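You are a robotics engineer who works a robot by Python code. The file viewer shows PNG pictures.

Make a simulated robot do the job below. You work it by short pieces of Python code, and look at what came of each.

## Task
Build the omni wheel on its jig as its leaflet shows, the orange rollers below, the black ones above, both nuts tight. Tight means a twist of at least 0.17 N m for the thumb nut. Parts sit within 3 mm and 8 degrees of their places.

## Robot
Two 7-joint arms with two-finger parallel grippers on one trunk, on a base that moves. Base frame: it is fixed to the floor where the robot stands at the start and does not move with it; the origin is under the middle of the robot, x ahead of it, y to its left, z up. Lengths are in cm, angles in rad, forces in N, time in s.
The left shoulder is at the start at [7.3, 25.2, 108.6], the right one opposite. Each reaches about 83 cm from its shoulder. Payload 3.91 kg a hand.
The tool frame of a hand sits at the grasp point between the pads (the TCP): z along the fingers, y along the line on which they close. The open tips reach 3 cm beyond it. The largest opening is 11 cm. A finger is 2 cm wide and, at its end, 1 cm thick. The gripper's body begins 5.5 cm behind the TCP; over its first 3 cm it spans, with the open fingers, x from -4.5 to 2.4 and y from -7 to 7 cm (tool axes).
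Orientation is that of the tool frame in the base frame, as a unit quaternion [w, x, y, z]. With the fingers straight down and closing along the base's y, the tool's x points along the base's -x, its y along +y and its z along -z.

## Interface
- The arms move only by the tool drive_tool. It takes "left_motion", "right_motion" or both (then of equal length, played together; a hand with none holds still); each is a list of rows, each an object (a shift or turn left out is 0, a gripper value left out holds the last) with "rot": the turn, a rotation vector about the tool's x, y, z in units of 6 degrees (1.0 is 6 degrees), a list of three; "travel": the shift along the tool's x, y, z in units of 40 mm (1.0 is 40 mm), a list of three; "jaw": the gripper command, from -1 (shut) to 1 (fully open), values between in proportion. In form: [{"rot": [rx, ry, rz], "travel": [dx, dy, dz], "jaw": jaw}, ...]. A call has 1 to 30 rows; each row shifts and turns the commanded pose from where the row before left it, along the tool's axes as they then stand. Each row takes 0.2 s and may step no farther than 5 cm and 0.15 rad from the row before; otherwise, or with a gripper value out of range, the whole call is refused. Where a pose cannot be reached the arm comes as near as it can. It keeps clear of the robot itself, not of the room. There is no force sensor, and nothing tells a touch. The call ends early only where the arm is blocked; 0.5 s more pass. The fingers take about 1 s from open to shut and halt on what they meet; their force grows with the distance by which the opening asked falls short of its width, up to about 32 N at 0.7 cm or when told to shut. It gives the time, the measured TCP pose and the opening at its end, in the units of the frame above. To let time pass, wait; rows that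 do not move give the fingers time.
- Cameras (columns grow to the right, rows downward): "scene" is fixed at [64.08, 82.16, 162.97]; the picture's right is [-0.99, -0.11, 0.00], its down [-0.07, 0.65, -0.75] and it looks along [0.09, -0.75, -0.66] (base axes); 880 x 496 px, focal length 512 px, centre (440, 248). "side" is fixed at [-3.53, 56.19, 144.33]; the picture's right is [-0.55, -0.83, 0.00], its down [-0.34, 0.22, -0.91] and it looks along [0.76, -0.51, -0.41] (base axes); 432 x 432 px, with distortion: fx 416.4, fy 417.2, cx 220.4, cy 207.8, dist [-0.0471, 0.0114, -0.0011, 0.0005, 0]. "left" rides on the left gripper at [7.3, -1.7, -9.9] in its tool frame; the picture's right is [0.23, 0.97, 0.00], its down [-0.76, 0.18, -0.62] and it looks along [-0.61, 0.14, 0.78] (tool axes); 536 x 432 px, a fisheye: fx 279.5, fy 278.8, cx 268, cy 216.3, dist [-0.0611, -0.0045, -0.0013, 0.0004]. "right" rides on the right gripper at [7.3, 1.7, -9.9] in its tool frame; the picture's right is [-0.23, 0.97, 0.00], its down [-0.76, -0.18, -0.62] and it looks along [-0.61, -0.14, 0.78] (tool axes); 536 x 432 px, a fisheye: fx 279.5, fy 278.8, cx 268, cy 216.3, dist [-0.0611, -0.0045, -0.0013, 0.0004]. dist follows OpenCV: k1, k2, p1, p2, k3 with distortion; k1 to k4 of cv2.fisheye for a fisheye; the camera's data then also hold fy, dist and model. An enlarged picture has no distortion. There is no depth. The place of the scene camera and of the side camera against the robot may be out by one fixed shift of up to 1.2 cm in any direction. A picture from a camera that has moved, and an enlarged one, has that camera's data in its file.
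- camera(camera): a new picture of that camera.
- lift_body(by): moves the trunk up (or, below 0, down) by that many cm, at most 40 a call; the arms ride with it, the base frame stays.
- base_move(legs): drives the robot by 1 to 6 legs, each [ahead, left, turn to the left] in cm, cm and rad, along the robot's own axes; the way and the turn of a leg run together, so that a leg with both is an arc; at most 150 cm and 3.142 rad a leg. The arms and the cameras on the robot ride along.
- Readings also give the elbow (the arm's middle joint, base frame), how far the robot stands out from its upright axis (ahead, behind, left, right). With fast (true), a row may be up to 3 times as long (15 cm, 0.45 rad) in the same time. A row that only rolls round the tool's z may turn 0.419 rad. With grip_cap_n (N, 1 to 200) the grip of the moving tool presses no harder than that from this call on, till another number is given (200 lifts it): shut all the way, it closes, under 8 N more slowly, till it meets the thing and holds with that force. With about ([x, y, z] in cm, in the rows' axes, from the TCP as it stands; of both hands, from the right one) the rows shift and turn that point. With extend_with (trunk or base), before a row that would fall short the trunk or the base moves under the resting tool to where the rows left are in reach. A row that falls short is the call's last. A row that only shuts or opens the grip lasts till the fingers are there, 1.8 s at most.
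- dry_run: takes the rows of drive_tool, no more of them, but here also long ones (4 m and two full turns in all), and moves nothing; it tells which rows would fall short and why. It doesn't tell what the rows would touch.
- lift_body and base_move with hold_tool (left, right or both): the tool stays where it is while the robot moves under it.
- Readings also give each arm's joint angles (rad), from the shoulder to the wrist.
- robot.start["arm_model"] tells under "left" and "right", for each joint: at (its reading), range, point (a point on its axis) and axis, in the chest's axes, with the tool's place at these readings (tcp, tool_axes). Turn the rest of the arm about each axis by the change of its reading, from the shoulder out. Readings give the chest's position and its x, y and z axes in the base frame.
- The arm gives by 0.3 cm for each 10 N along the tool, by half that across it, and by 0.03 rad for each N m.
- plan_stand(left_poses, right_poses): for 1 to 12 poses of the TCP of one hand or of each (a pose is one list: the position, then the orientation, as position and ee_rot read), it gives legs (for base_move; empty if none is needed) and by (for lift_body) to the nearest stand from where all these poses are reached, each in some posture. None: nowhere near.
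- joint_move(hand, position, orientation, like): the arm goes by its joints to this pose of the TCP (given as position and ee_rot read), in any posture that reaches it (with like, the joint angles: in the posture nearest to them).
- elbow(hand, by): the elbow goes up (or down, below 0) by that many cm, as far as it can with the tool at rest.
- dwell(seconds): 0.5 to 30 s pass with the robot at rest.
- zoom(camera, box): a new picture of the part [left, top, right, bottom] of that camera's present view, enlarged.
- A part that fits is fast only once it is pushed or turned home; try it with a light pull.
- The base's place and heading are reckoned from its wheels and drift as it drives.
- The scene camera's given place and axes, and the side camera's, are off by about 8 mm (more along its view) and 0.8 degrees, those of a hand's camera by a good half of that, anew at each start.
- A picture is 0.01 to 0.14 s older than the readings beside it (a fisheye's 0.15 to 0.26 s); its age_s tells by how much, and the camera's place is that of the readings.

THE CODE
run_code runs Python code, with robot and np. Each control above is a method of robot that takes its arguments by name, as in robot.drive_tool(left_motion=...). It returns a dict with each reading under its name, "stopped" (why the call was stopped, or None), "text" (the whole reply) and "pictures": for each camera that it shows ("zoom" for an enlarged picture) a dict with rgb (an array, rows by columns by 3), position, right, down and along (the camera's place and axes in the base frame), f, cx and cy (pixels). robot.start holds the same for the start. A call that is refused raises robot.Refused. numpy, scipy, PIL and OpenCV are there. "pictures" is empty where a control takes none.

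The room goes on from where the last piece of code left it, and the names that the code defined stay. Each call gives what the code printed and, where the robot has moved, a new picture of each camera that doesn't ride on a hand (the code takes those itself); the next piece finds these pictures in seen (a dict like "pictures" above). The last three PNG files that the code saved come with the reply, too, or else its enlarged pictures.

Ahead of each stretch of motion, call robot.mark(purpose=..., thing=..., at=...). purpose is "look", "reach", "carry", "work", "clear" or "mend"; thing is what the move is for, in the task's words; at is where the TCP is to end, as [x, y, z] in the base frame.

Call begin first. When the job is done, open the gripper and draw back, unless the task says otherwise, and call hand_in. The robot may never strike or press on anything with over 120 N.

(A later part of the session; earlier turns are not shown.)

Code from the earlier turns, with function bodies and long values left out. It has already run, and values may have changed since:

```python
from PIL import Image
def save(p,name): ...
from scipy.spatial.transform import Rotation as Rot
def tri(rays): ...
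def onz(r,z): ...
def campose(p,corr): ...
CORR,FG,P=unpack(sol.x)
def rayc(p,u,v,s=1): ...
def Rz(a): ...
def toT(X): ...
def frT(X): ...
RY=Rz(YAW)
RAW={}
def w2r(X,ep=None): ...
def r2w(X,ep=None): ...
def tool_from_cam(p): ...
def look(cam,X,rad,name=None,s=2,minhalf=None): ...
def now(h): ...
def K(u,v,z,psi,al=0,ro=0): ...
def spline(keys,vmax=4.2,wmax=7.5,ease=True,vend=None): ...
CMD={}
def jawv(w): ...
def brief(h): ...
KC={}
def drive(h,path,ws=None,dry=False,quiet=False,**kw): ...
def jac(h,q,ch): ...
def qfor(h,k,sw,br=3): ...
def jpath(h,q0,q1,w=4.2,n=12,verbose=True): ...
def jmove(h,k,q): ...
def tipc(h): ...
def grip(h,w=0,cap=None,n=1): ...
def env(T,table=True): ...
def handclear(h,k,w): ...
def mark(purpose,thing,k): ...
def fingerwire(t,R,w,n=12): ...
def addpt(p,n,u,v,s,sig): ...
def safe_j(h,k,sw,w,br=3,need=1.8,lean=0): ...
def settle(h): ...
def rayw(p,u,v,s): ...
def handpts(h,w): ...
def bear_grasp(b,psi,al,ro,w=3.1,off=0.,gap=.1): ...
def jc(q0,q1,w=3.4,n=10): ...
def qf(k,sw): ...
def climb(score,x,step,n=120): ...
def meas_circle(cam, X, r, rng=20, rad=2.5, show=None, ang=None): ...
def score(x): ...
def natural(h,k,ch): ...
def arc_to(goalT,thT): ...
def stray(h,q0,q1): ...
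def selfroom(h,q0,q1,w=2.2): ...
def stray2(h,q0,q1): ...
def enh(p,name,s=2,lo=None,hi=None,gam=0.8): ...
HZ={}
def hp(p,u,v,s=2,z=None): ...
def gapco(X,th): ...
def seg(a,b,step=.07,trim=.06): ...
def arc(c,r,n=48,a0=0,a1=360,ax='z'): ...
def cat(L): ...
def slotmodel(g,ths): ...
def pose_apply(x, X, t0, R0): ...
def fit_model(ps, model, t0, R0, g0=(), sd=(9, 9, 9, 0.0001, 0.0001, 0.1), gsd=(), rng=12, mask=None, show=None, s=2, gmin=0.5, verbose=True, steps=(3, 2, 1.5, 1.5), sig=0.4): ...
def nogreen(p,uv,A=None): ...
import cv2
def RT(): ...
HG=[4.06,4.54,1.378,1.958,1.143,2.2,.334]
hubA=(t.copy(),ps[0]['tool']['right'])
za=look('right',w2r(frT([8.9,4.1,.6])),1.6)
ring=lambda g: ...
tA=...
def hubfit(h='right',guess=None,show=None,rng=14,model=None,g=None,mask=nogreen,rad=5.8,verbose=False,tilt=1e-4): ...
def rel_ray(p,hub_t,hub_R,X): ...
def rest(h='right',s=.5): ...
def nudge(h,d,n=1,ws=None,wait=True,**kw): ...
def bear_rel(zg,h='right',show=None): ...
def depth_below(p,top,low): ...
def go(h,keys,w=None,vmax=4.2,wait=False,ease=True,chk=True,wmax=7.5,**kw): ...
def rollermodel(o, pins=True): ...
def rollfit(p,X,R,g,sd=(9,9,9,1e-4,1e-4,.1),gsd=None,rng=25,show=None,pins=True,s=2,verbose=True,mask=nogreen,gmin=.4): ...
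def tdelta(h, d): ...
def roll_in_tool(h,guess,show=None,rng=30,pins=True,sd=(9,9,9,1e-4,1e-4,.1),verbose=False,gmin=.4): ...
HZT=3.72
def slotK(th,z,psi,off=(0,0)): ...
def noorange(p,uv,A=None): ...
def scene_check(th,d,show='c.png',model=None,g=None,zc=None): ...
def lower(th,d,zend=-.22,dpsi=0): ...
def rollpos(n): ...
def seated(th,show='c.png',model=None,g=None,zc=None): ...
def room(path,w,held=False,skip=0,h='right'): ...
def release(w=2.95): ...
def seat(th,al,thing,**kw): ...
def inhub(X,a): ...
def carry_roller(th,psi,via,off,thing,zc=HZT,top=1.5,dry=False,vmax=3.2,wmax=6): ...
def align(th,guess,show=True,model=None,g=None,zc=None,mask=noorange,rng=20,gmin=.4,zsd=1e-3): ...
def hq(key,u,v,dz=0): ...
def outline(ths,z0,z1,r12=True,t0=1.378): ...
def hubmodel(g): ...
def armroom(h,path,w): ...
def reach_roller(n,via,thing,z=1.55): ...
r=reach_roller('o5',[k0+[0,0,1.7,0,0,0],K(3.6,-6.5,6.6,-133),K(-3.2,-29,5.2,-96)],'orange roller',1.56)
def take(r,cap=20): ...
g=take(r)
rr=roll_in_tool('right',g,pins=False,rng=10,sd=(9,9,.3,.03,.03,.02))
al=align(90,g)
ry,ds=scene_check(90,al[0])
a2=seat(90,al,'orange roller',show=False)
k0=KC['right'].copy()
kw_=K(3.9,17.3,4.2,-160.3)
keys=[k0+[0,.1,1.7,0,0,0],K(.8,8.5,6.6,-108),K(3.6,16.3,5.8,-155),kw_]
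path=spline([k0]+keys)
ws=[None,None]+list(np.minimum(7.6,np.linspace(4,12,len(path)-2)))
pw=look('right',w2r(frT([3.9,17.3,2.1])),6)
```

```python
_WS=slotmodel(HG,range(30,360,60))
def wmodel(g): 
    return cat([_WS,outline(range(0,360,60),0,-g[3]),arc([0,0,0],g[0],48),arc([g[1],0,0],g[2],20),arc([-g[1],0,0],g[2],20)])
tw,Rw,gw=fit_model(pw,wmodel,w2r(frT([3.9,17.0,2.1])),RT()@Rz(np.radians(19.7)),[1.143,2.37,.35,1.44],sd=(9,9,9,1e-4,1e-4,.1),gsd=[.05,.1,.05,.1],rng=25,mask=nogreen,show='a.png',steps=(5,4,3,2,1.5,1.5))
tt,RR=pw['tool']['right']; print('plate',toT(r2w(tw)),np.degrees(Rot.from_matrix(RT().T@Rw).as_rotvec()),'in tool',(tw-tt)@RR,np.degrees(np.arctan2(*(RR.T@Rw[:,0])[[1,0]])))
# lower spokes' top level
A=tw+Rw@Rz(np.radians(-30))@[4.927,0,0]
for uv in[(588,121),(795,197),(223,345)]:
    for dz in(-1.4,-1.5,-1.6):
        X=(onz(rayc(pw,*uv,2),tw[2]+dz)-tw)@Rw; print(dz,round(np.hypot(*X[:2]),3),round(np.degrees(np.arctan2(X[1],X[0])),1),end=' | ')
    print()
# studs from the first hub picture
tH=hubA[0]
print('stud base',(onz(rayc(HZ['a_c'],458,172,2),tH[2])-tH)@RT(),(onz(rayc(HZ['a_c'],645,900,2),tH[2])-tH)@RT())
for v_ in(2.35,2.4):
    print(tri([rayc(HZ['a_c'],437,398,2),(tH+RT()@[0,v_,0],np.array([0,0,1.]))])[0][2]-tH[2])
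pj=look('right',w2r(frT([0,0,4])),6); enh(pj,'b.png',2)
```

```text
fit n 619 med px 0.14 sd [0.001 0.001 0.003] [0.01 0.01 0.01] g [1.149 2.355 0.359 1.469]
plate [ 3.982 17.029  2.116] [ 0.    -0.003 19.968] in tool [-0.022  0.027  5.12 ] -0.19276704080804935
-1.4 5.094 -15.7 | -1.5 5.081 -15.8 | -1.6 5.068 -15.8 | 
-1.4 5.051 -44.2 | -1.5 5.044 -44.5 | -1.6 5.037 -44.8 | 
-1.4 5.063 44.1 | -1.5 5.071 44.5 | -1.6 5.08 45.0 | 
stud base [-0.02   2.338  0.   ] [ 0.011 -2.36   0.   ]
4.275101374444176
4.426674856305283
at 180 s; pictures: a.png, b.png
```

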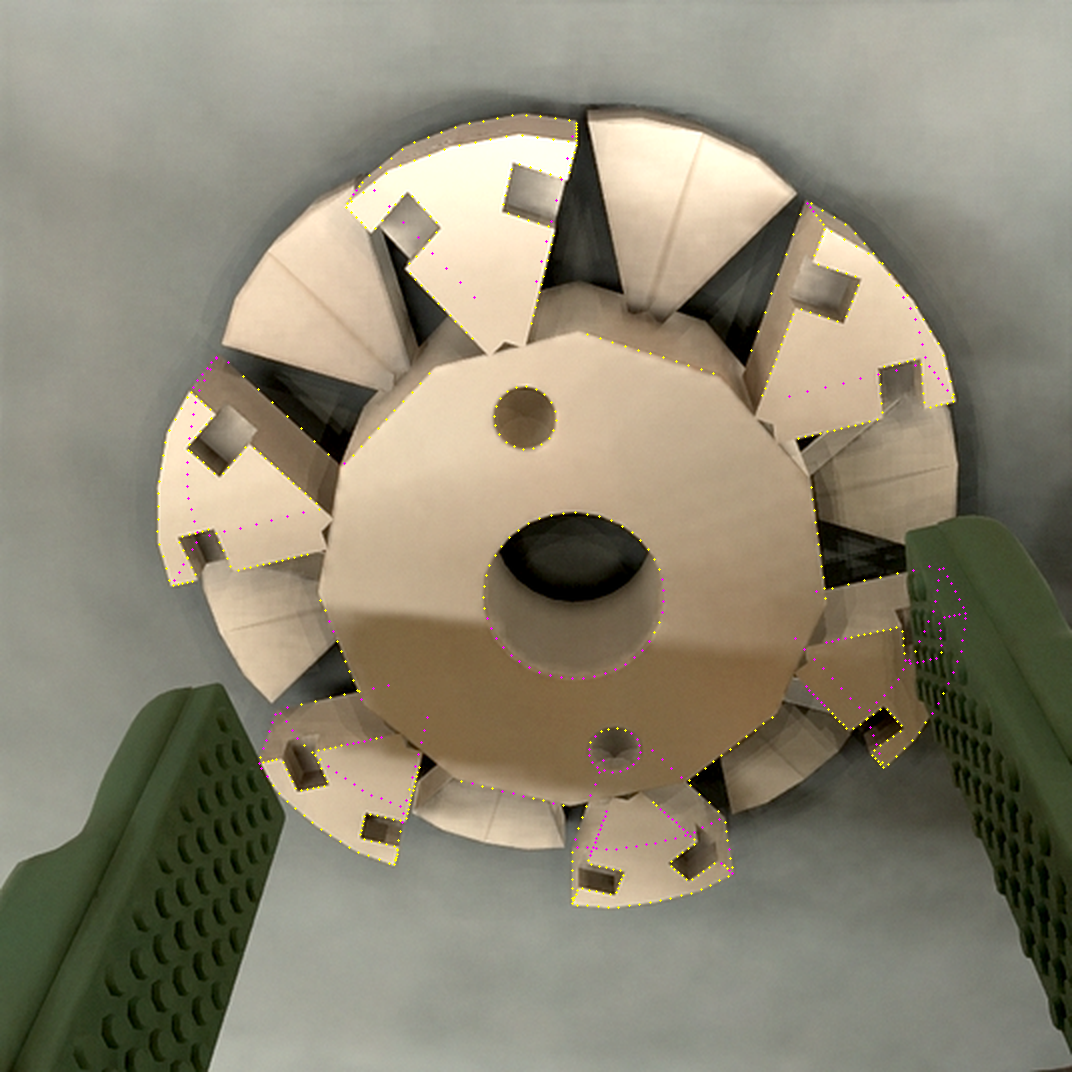

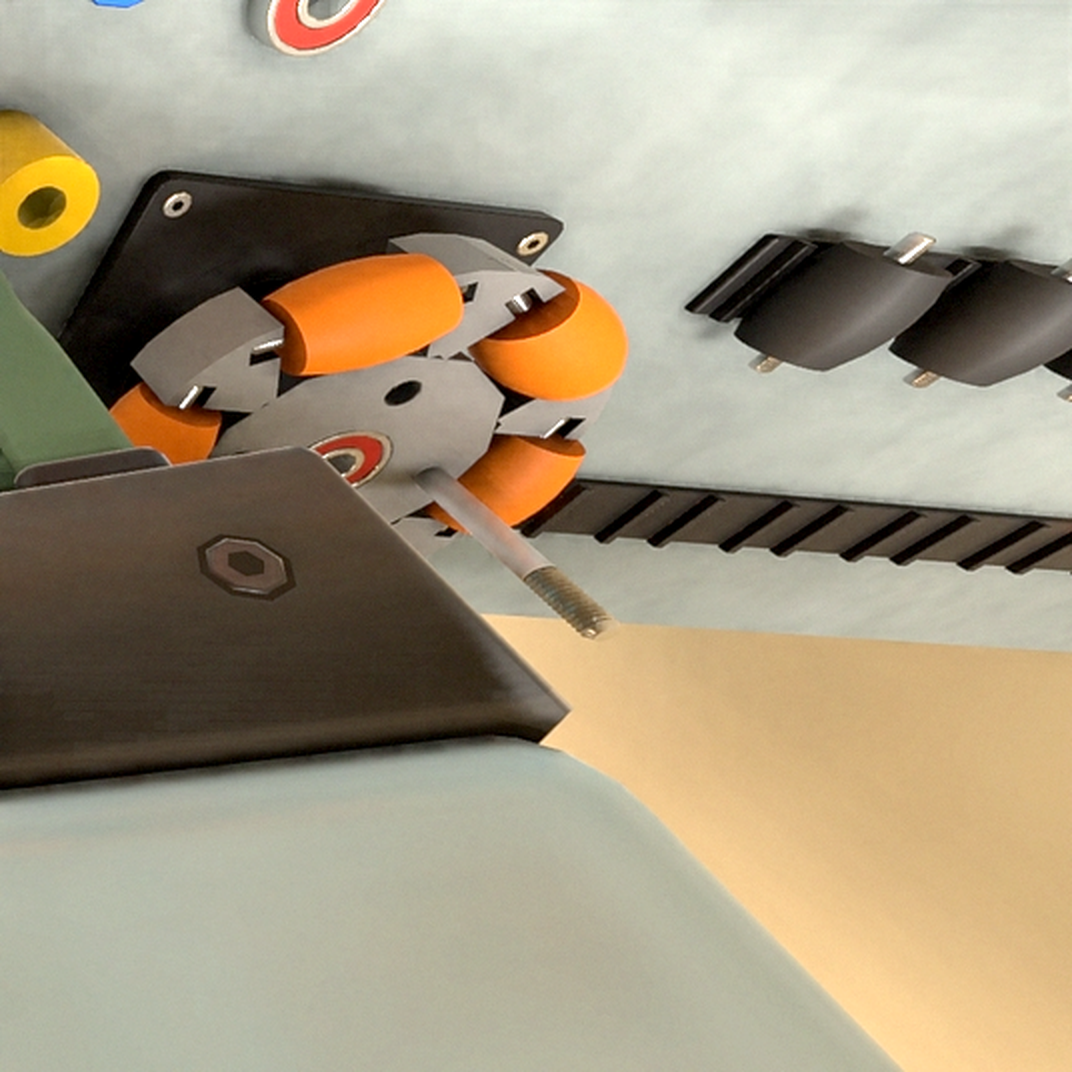

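```python
WG=list(gw); _WM=wmodel(WG); wm=lambda g:_WM
def plate_in_tool(h,guess,yaw0=0,show=None,rng=14,model=None,g=None,tilt=.03,rad=5.8,mask=nogreen,gmin=.5,zsd=9):
    now(h); tt,RR=tool_from_cam(RAW[h][1]); X=tt+RR@np.array(guess,float); p=look(h,X,rad)
    R0=RR@np.diag([1.,-1,-1])@Rz(np.radians(yaw0)); g=g or [0]
    t,R,_=fit_model(p,model or wm,X,R0,g,sd=(9,9,zsd,tilt,tilt,.1),gsd=[1e-4]*len(g),rng=rng,mask=mask,show=show,steps=(5,4,3,2,1.5,1.5),gmin=gmin)
    return (t-tt)@RR,np.degrees(Rot.from_matrix(R0.T@R).as_rotvec()),t,R,p
d=tdelta('right',[-.02,.03,3.27]); k0=KC['right'].copy()
go('right',[k0+np.r_[d,0,0,0]],vmax=1.3,ease=False)
grip('right',0,cap=25); rest()
w0=plate_in_tool('right',[0,0,1.85],show='a.png'); print(w0[0].round(3),w0[1].round(2))
```

```text
t=180.9 stopped=None k=[   3.93   17.06    0.98 -160.13    0.06   -0.03] w=7.57 sw=-89 q=[ 1.68 -0.01 -1.78  1.62 -1.78  1.38  0.98] chest=[ 34.3   0.8 122.2] err=[ 0.04 -0.2   0.05] [-0.01 -0.07  0.17]
t=181.7 stopped=None k=[   3.92   17.03    0.98 -160.14    0.07   -0.01] w=6.21 sw=-89 q=[ 1.68 -0.01 -1.78  1.62 -1.78  1.38  0.98] chest=[ 34.3   0.8 122.2] err=[ 0.02 -0.23  0.05] [ 0.01 -0.07  0.16]
  fit n 513 med px 0.14 sd [0.001 0.001 0.002] [0.03 0.03 0.01] g [0.]
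[0.012 0.002 1.885] [-0.   0.  -0.1]
at 182 s; pictures: scene, side, a.png
```

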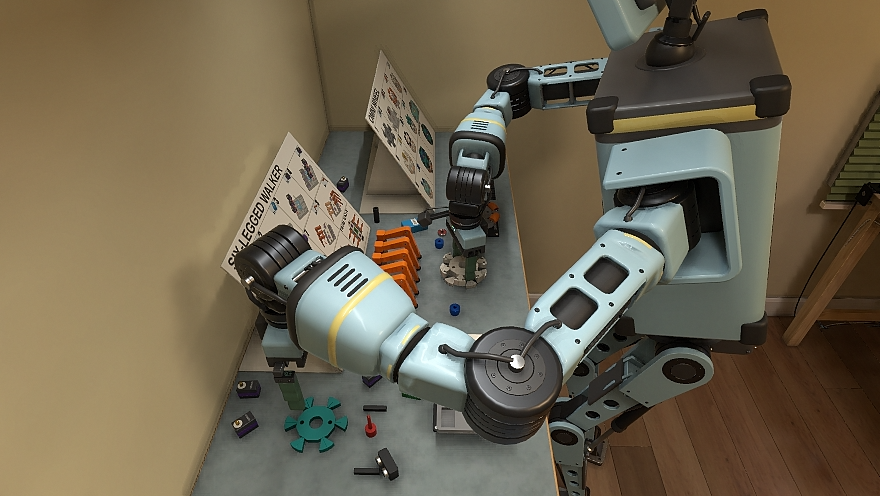

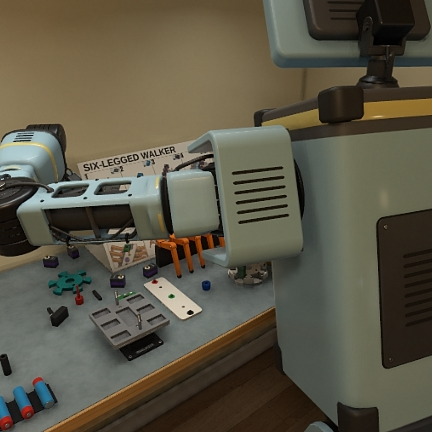

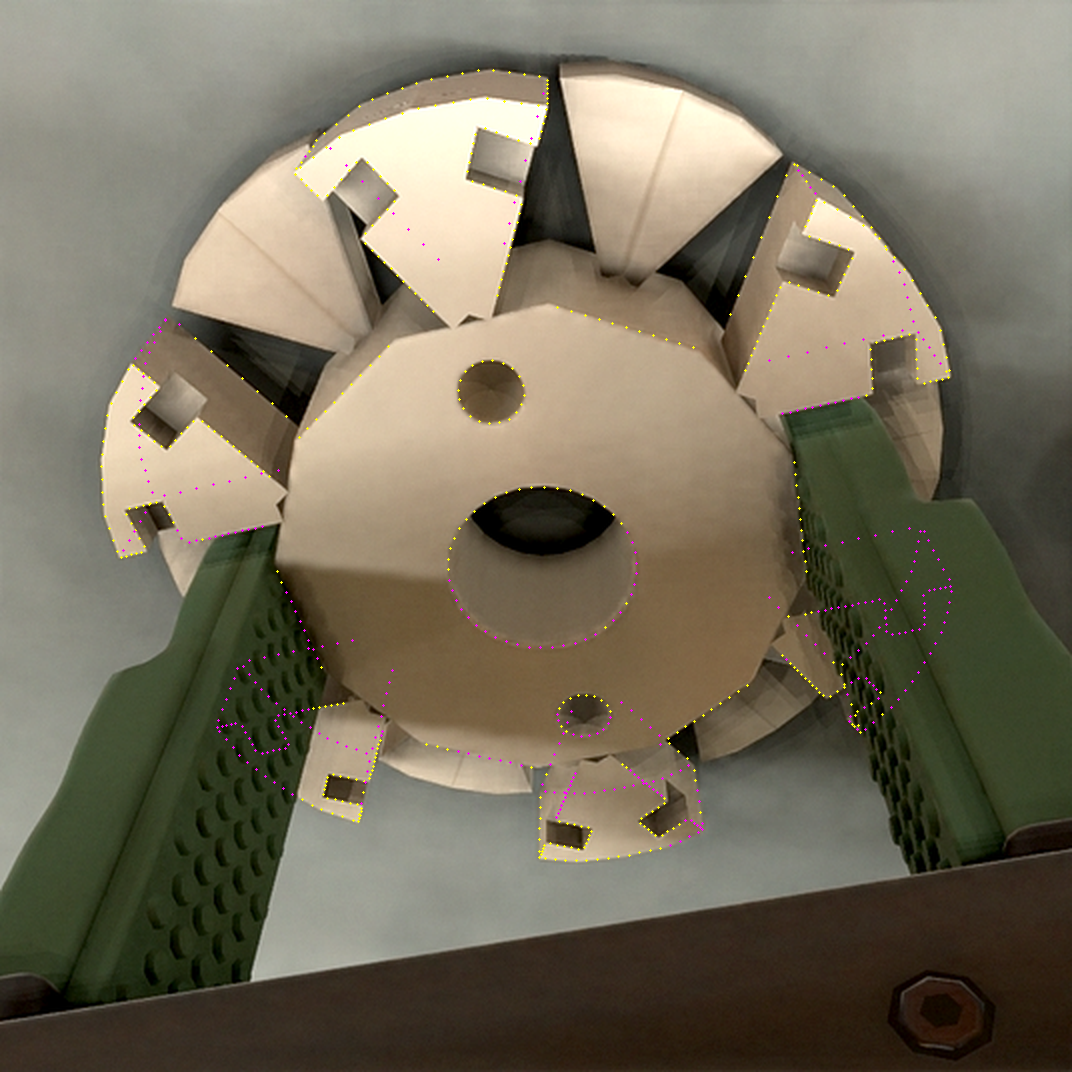

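```python
k0=KC['right'].copy(); kh=K(0.0,0.0,9.55,-90)
keys=[k0+[0,0,2.6,0,0,0],K(3.0,13.6,8.0,-144),K(1.7,7.5,10.5,-118),K(.2,.8,10.6,-93),kh+[0,0,.4,0,0,0],kh]
path=spline([k0]+keys,vmax=3.5,wmax=7); print(path[:,:4].round(1),armroom('right',path,6.3))
mark('carry','white middle plate',K(0,0,4.85,-90)); go('right',keys,vmax=3.5,wmax=7,wait=True)
w1=plate_in_tool('right',w0[0],show='a.png'); print(w1[0].round(3),w1[1].round(2))
pj=look('right',w2r(frT([0,2,3])),7); enh(pj,'b.png',2)
zs=look('scene',frT([0,0,6]),6); enh(zs,'c.png',1.4)
```

```text
[[   3.9   17.3    2.5 -160.3]
 [   3.7   16.5    5.6 -156.7]
 [   3.3   14.9    7.1 -149.9]
 [   2.9   13.4    8.1 -143. ]
 [   2.6   11.8    9.1 -136.1]
 [   2.3   10.2    9.9 -129.3]
 [   1.9    8.6   10.4 -122.4]
 [   1.6    6.9   10.5 -115.6]
 [   1.2    5.1   10.6 -108.7]
 [   0.8    3.2   10.6 -101.8]
 [   0.3    1.3   10.6  -95. ]
 [   0.1    0.2   10.3  -90.8]
 [   0.     0.     9.6  -90. ]] {}
t=185.7 stopped=None k=[  0.11  -0.27   9.63 -89.98   0.16   0.11] w=6.2 sw=-86 q=[ 1.86  0.53 -1.7   2.04 -1.65  1.45 -0.4 ] chest=[ 34.3   0.8 122.2] err=[ 0.12 -0.28  0.08] [0.16 0.11 0.02]
  fit n 559 med px 0.18 sd [0.001 0.001 0.002] [0.03 0.04 0.01] g [0.]
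[0.01  0.003 1.891] [ 0.03 -0.   -0.1 ]
at 186 s; pictures: scene, side, a.png, b.png, c.png
```

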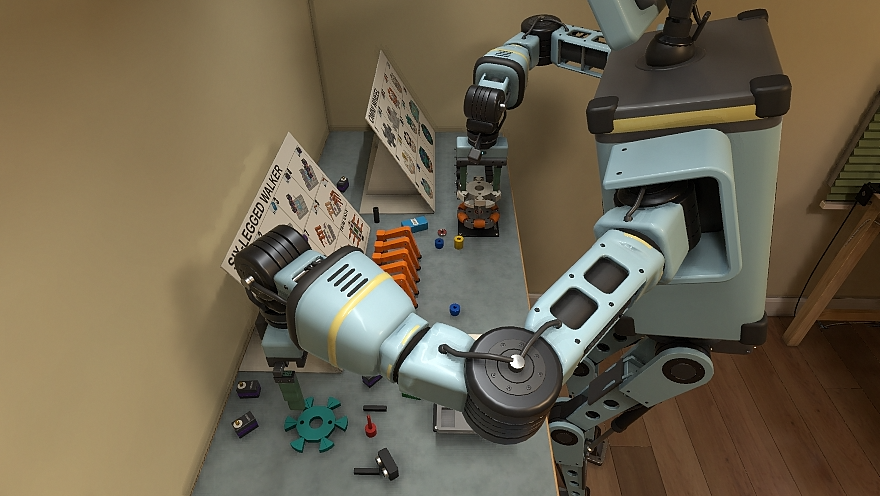

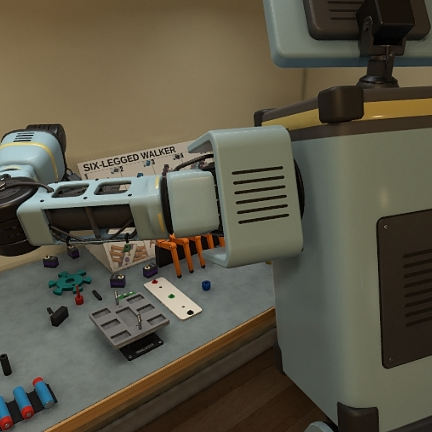

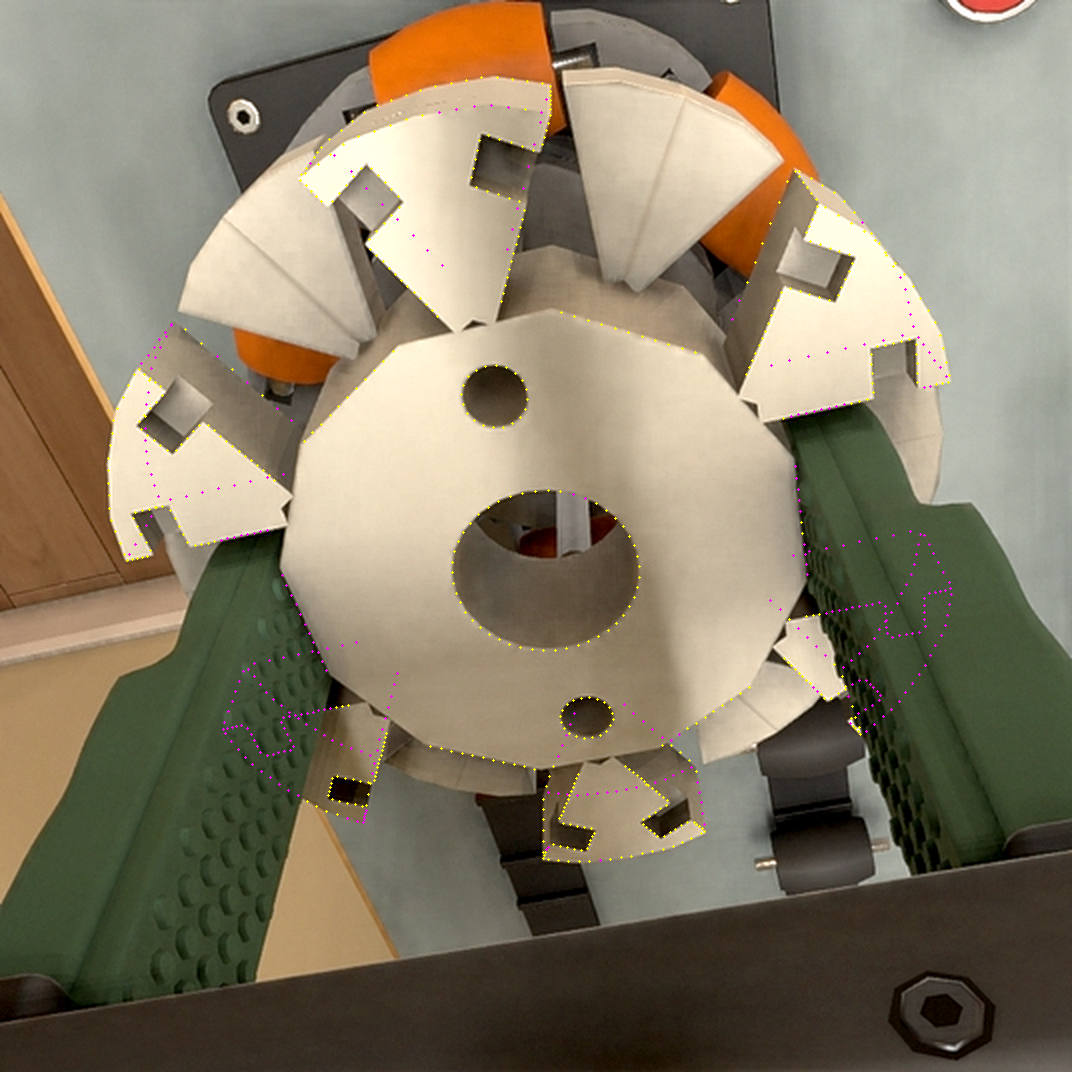

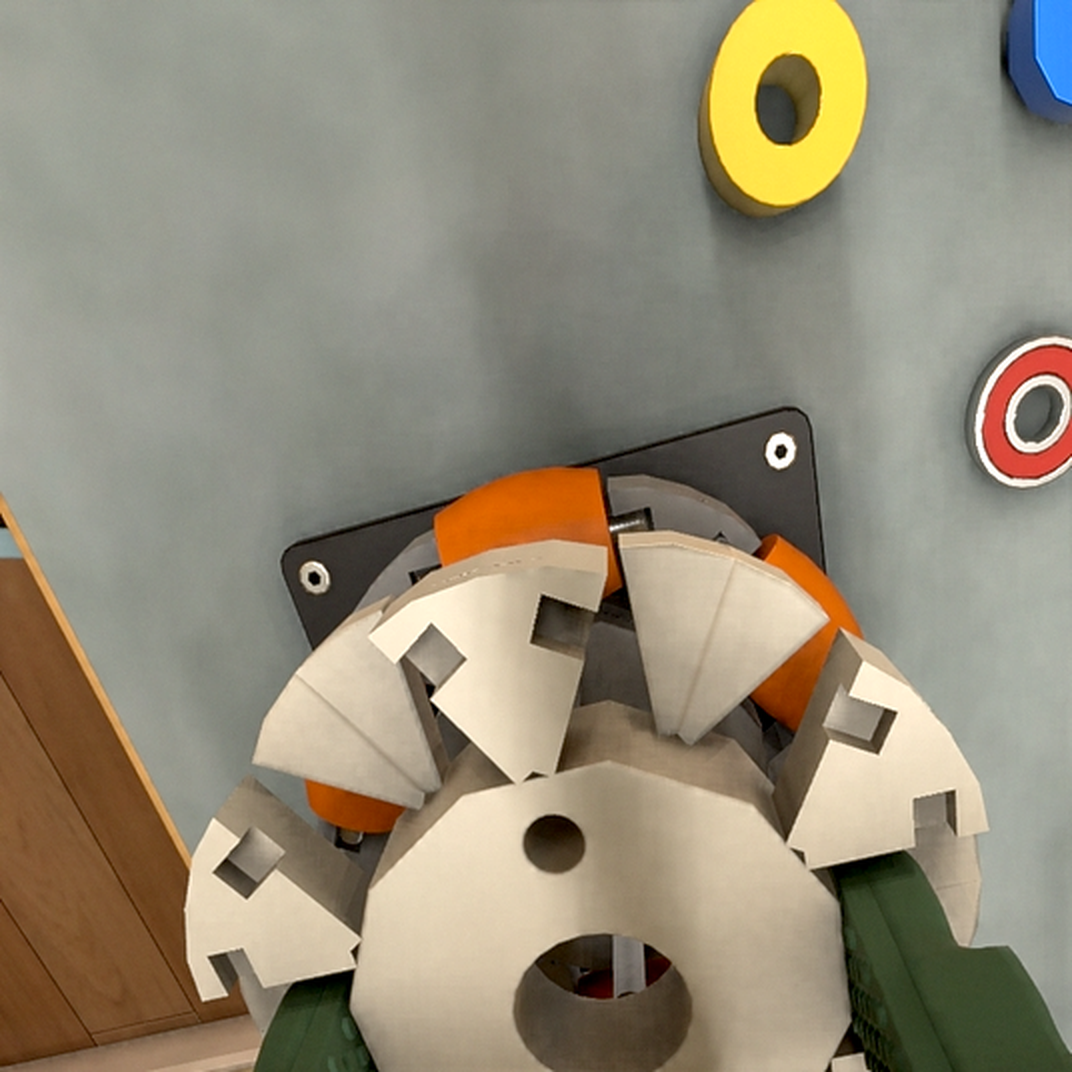

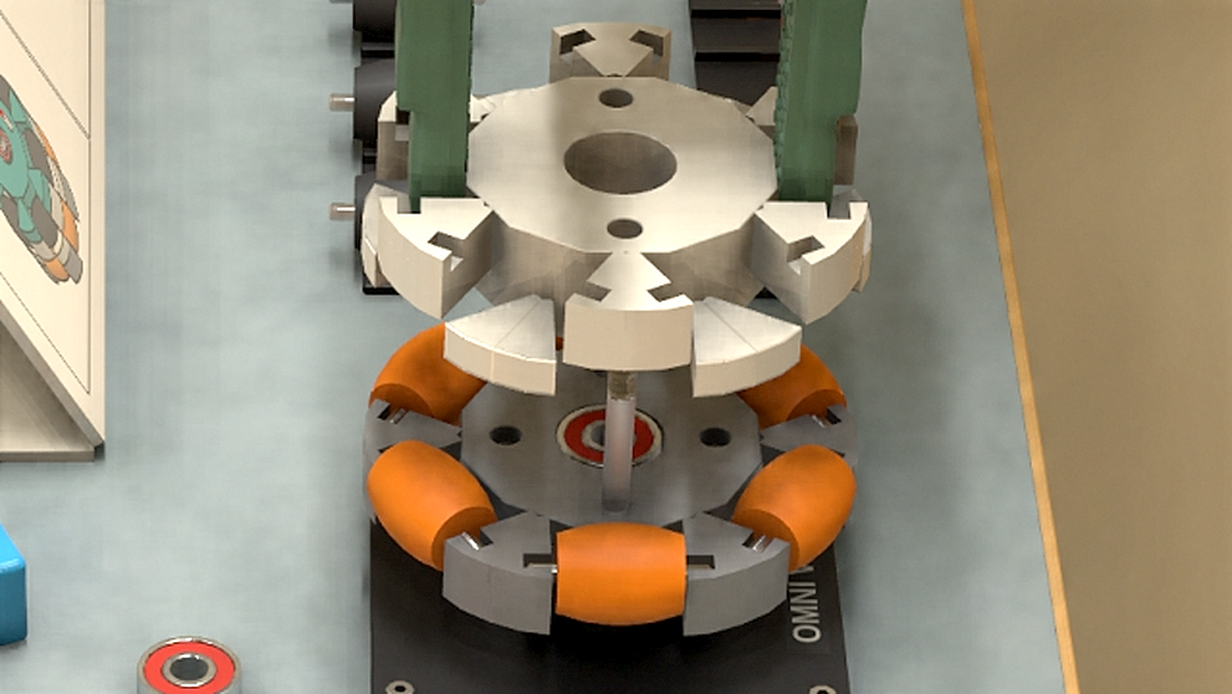

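```python
def notwhite(p,uv,A=None):
    a=p.get('_wm')
    if a is None:
        im=cv2.GaussianBlur(np.asarray(p['rgb']).astype(float),(0,0),1.2); m=(im[...,0]>1.22*im[...,2])&(im[...,0]>70); a=p['_wm']=cv2.dilate(m.astype(np.uint8),np.ones((5,5),np.uint8))>0
    H,W=a.shape; return ~a[np.clip(uv[:,1].astype(int),0,H-1),np.clip(uv[:,0].astype(int),0,W-1)]&noorange(p,uv)
zs=look('scene',frT([0,0,6.5]),7)
ts,Rs,_=fit_model(zs,hubmodel,frT([.03,0,HZT]),RY,HG,sd=(9,9,1e-4,1e-4,1e-4,.1),gsd=[1e-4]*7,rng=5,mask=lambda p,uv,A:noorange(p,uv)&(toT(A)[:,1]>-1.5),show='a.png',s=1.4)
print('hub',toT(ts),np.degrees(Rot.from_matrix(RY.T@Rs).as_rotvec()))
tp,Rp,_=fit_model(zs,wm,frT([.1,0,10.72]),RY@Rz(np.pi/2),[0],sd=(9,9,1e-4,1e-4,1e-4,.1),gsd=[1e-4],rng=6,mask=noorange,show='c.png',s=1.4)
print('plate',toT(tp),np.degrees(Rot.from_matrix((RY@Rz(np.pi/2)).T@Rp).as_rotvec()))
# fixed marks of the jig, from the first hub picture
print({n:toT(P[n]).round(2) for n in('scrNL','scrFL','scrNR')})
zs_=toT(P['scrNL'])[2]-HZT; tH=hubA[0]
JM={'NL':(onz(rayc(HZ['a1120'],347,487,2),tH[2]+zs_)-tH)@RT(),'FL':(onz(rayc(HZ['a1060'],788,337,2),tH[2]+zs_)-tH)@RT(),'FR':(onz(rayc(HZ['a1000'],511,975,2),tH[2]+zs_)-tH)@RT()}
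o=campose(za,CORR)[0]; JM['bA']=(onz((o,tA-o),tH[2]-3.12)-tH)@RT(); print(JM)
X0=w2r(frT([.03,-.3,HZT])); pics={n:look('right',X0+RT()@JM[n],1.3) for n in('NL','FL','bA')}
Image.fromarray(np.hstack([np.asarray(enh(pics[n],None,1)) for n in pics])).save('b.png')
```

```text
fit n 220 med px 0.31 sd [0.003 0.002 0.   ] [0.01 0.01 0.05] g [4.06  4.54  1.378 1.958 1.143 2.2   0.334]
hub [ 0.044 -0.004  3.72 ] [0.002 0.    0.024]
  fit n 550 med px 0.31 sd [0.001 0.002 0.   ] [0.01 0.01 0.02] g [0.]
plate [ 0.18   0.141 10.72 ] [-0.001 -0.01  -0.161]
{'scrNL': array([-4.36,  4.41,  0.36]), 'scrFL': array([4.42, 4.39, 0.36]), 'scrNR': array([-4.37, -4.36,  0.37])}
{'NL': array([-4.397,  4.409, -3.357]), 'FL': array([ 4.407,  4.406, -3.357]), 'FR': array([ 4.397, -4.366, -3.357]), 'bA': array([ 8.768,  3.957, -3.12 ])}
at 186 s; pictures: a.png, c.png, b.png
```

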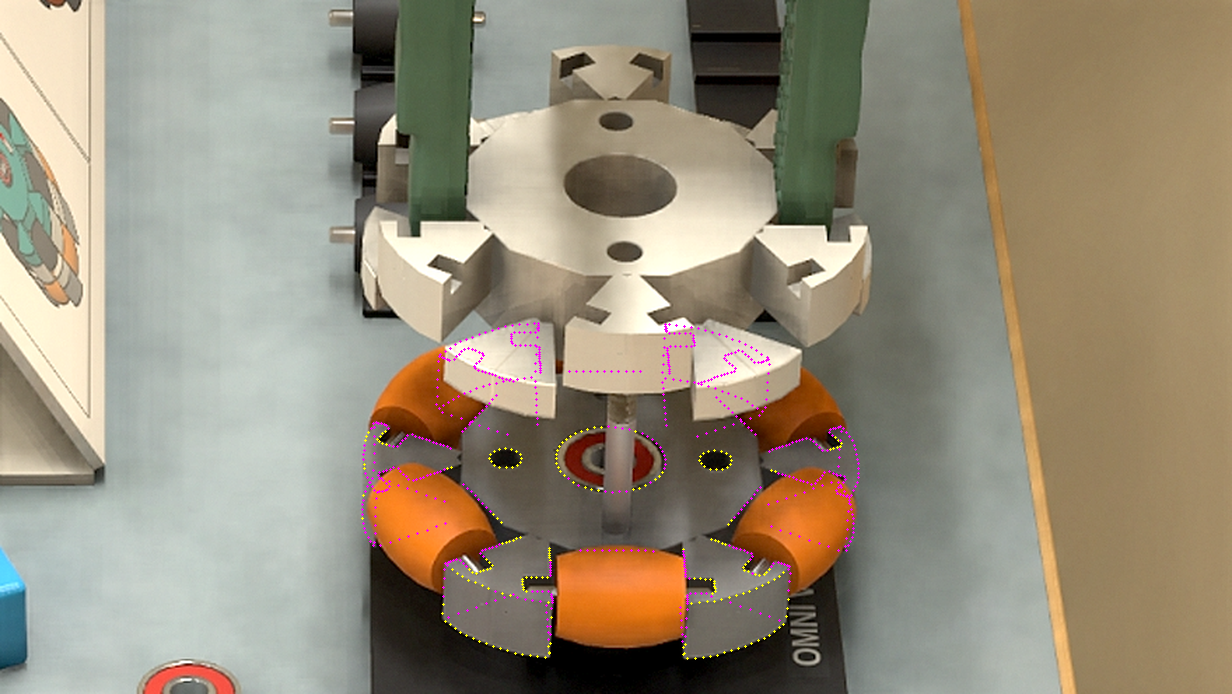

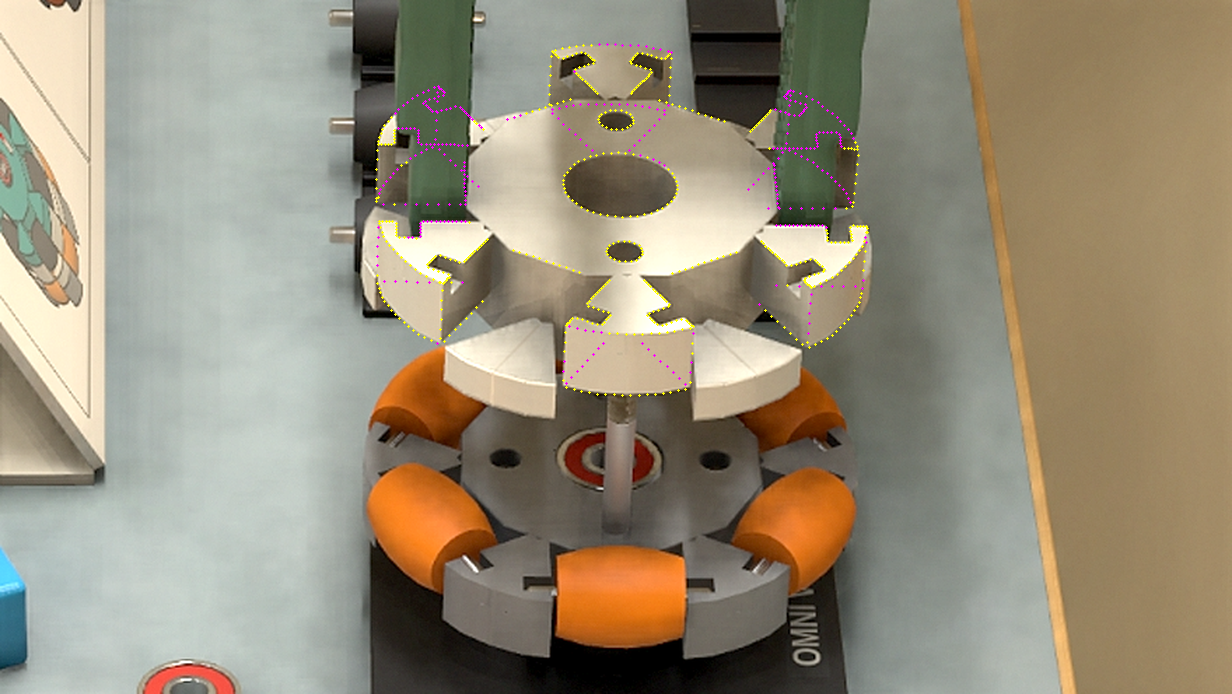

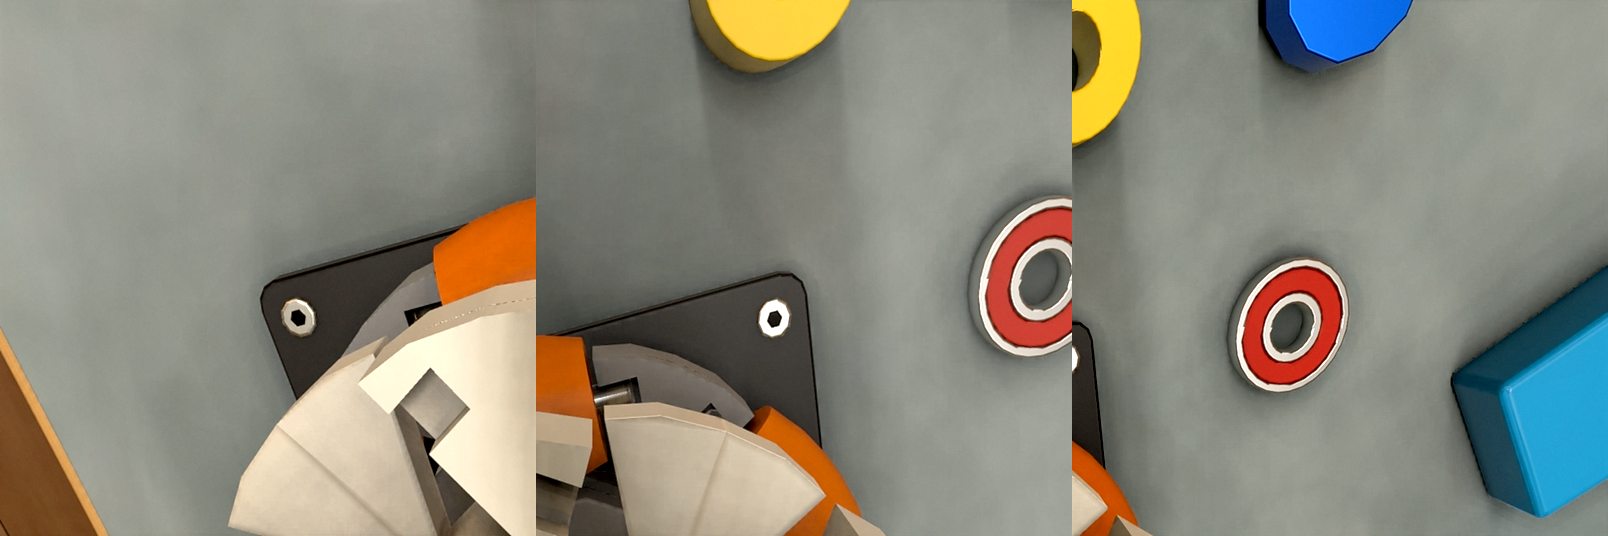

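```python
SCR=[(-4.4,4.4),(4.4,4.4),(4.4,-4.4),(-4.4,-4.4)]
def jigmodel(g,bA=True,scr=SCR[:2]):
    L=[arc([x,y,-3.357],g[0],28) for x,y in scr]
    if bA: L+=[arc(JM['bA'],g[1],30),arc(JM['bA'],g[2],20)]
    return cat(L)
ps_=[pics['FL'],pics['NL'],pics['bA']]
tj,Rj,gj=fit_model(ps_,jigmodel,X0,RT(),[.28,.955,.555],sd=(9,9,1e-4,1e-4,1e-4,1e-4),gsd=[.02]*3,rng=15,steps=(6,4))
tj,Rj,gj=fit_model(ps_,jigmodel,tj,Rj,gj,sd=(9,9,9,1e-4,1e-4,.1),gsd=[.02]*3,rng=0,steps=(4,3,2,1.5),show='a.png',s=1)
dh=toT(ts)-[.032,-.028,HZT]; th_=tj+Rj@dh; print('hub has shifted',dh.round(3))
Xp=(w1[2]-th_)@Rj; print('hand: plate rel hub',Xp.round(3),np.degrees(Rot.from_matrix((Rj@Rz(np.pi/2)).T@w1[3]).as_rotvec()).round(2))
o,dv=rel_ray(zs,ts,RY,tp); print('scene at that height',onz((o,dv),Xp[2]).round(3))
o1=(campose(pics['FL'],CORR)[0]-th_)@Rj
print('hand, other way: plate lies on line through', Xp.round(3),'dir',((Rj.T@(campose(pics['FL'],CORR)[0]-tj-Rj@[2,4.3,-3.3]))).round(2))
```

```text
fit n 141 med px 0.33 sd [0.001 0.001 0.   ] [0.01 0.01 0.01] g [0.255 0.96  0.55 ]
  fit n 137 med px 0.26 sd [0.002 0.002 0.005] [0.01 0.01 0.01] g [0.256 0.96  0.55 ]
hub has shifted [ 0.012  0.024 -0.   ]
hand: plate rel hub [0.158 0.07  7.012] [ 0.09 -0.14  0.02]
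scene at that height [0.137 0.163 7.012]
hand, other way: plate lies on line through [0.158 0.07  7.012] dir [-0.08  2.71 21.7 ]
at 186 s; pictures: a.png
```

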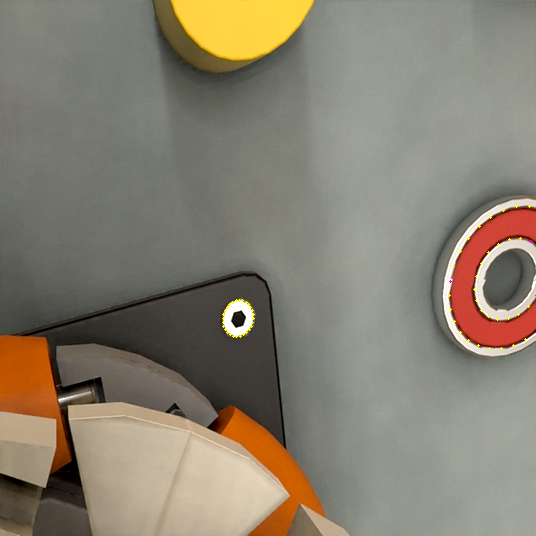

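```python
def plate_rel(h,w,model=None,g=None,yaw0=0,show='a.png',bA=True,scr=SCR[:2],**kw):
    w=plate_in_tool(h,w,yaw0=yaw0,model=model,g=g,show=show,**kw); X0=w2r(frT([.03,0,HZT]))+(now(h)[0]-CMD[h][0])*[1,1,0]
    ps_=[look(h,X0+RT()@[x,y,-3.357],1.3) for x,y in scr]+([look(h,X0+RT()@JM['bA'],1.3)] if bA else []); jm=lambda g:jigmodel(g,bA,scr)
    tj,Rj,_=fit_model(ps_[::-1],jm,X0,RT(),[.256,.96,.55],sd=(9,9,1e-4,1e-4,1e-4,1e-4),gsd=[1e-4]*3,rng=20,steps=(6,4),verbose=False)
    tj,Rj,_=fit_model(ps_[::-1],jm,tj,Rj,[.256,.96,.55],sd=(9,9,9,1e-4,1e-4,.1),gsd=[1e-4]*3,rng=0,steps=(4,3,2,1.5))
    Xp=(w[2]-tj)@Rj-dh; print('in tool',w[0].round(3),w[1].round(2),'rel hub',Xp.round(3)); return w,Xp
mark('work','white middle plate',K(0,0,4.85,-90))
k0=KC['right'].copy()
drive('right',np.array([k0+[-.14,-.065,z,0,0,0] for z in(-.15,-.5,-.95)]),quiet=True); rest(); brief('right')
w2,Xp=plate_rel('right',w1[0])
zs=look('scene',frT([0,0,6]),6); enh(zs,'c.png',1.4)
```

```text
t=187.2 stopped=None k=[  0.    -0.4    8.62 -89.98   0.18   0.08] w=6.2 sw=-86 q=[ 1.84  0.54 -1.72  2.04 -1.67  1.44 -0.4 ] chest=[ 34.3   0.8 122.2] err=[ 0.15 -0.35  0.02] [0.18 0.08 0.02]
  fit n 571 med px 0.16 sd [0.001 0.001 0.002] [0.03 0.04 0.01] g [0.]
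  fit n 133 med px 0.26 sd [0.002 0.001 0.004] [0.01 0.01 0.01] g [0.256 0.96  0.55 ]
in tool [0.009 0.002 1.891] [ 0.02 -0.01 -0.1 ] rel hub [-0.01  -0.083  5.968]
at 187 s; pictures: scene, side, a.png, c.png
```

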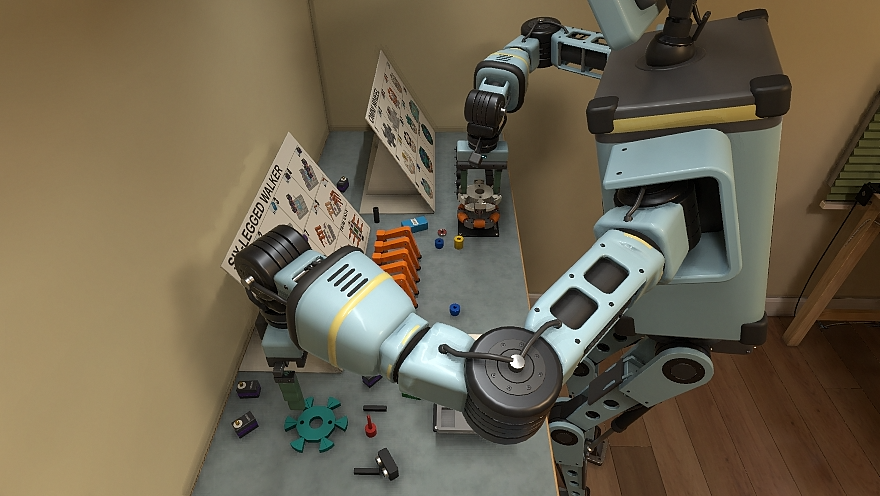

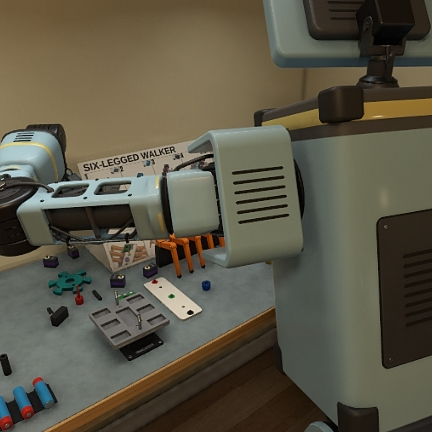

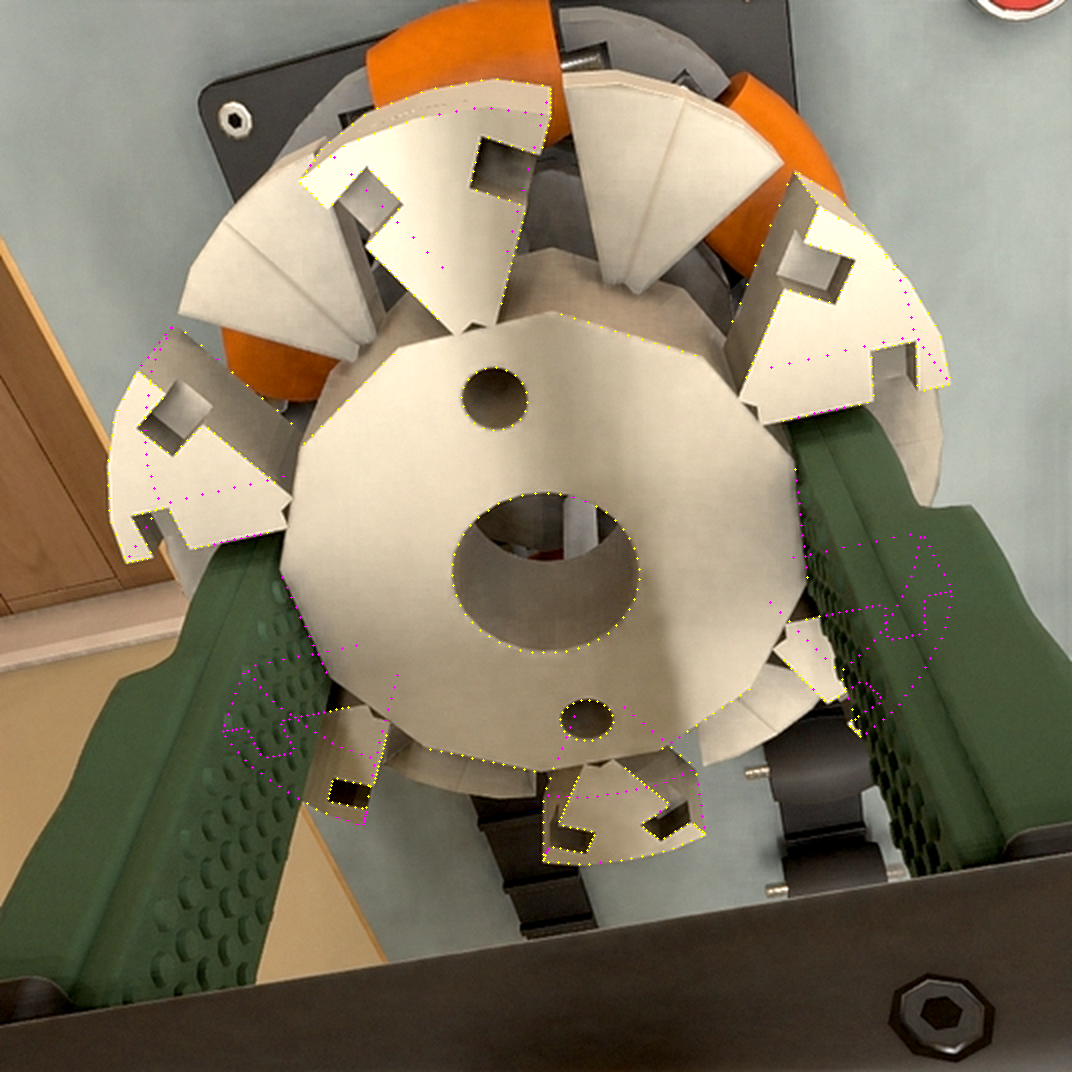

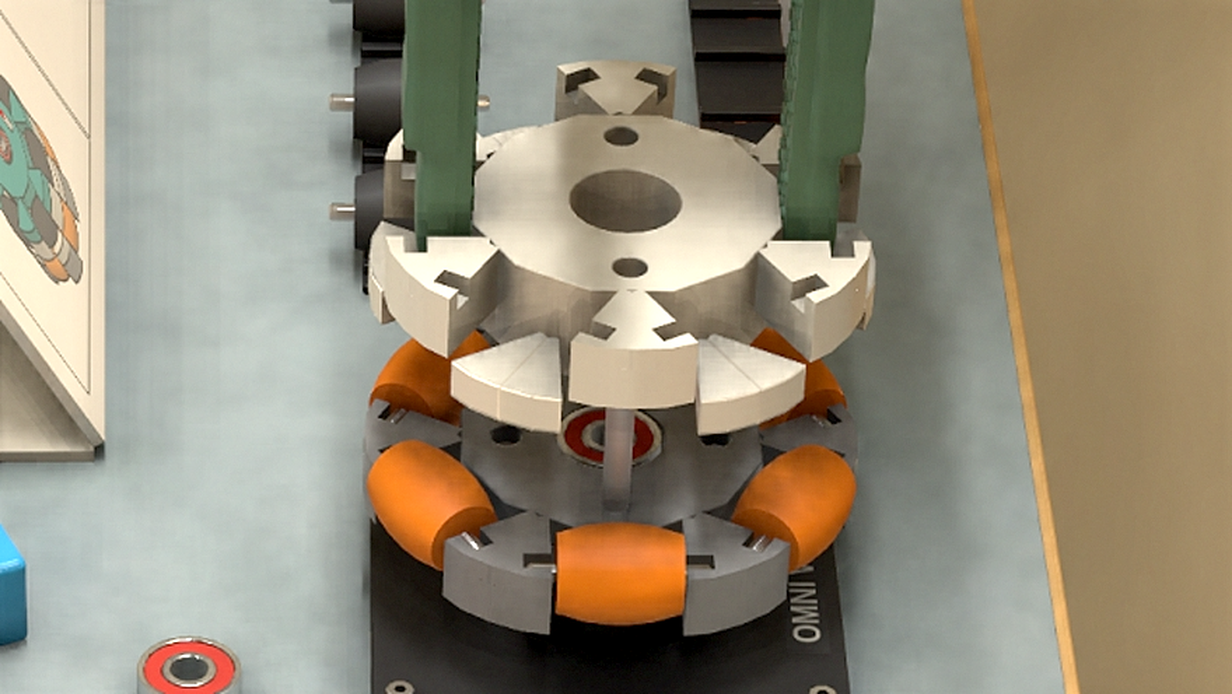

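```python
k0=KC['right'].copy()
drive('right',np.array([k0+[0,.05,z,0,0,0] for z in(-.7,-1.6,-2.4,-3.0,-3.45,-3.8)]),quiet=True); rest(); brief('right')
w3,Xp=plate_rel('right',w2[0],bA=True)
zs=look('scene',frT([0,0,5]),5.5); enh(zs,'c.png',1.4)
```

```text
t=189.1 stopped=None k=[  0.05  -0.33   4.99 -89.95   0.17   0.1 ] w=6.2 sw=-85 q=[ 1.78  0.52 -1.78  2.01 -1.74  1.38 -0.4 ] chest=[ 34.2   0.7 122.3] err=[ 0.19 -0.33  0.19] [0.17 0.1  0.05]
  fit n 561 med px 0.17 sd [0.001 0.001 0.002] [0.03 0.04 0.01] g [0.]
  fit n 110 med px 0.31 sd [0.002 0.001 0.004] [0.01 0.01 0.01] g [0.256 0.96  0.55 ]
in tool [0.011 0.003 1.889] [ 0.02  0.   -0.09] rel hub [-0.064  0.025  2.344]
at 189 s; pictures: scene, side, a.png, c.png
```

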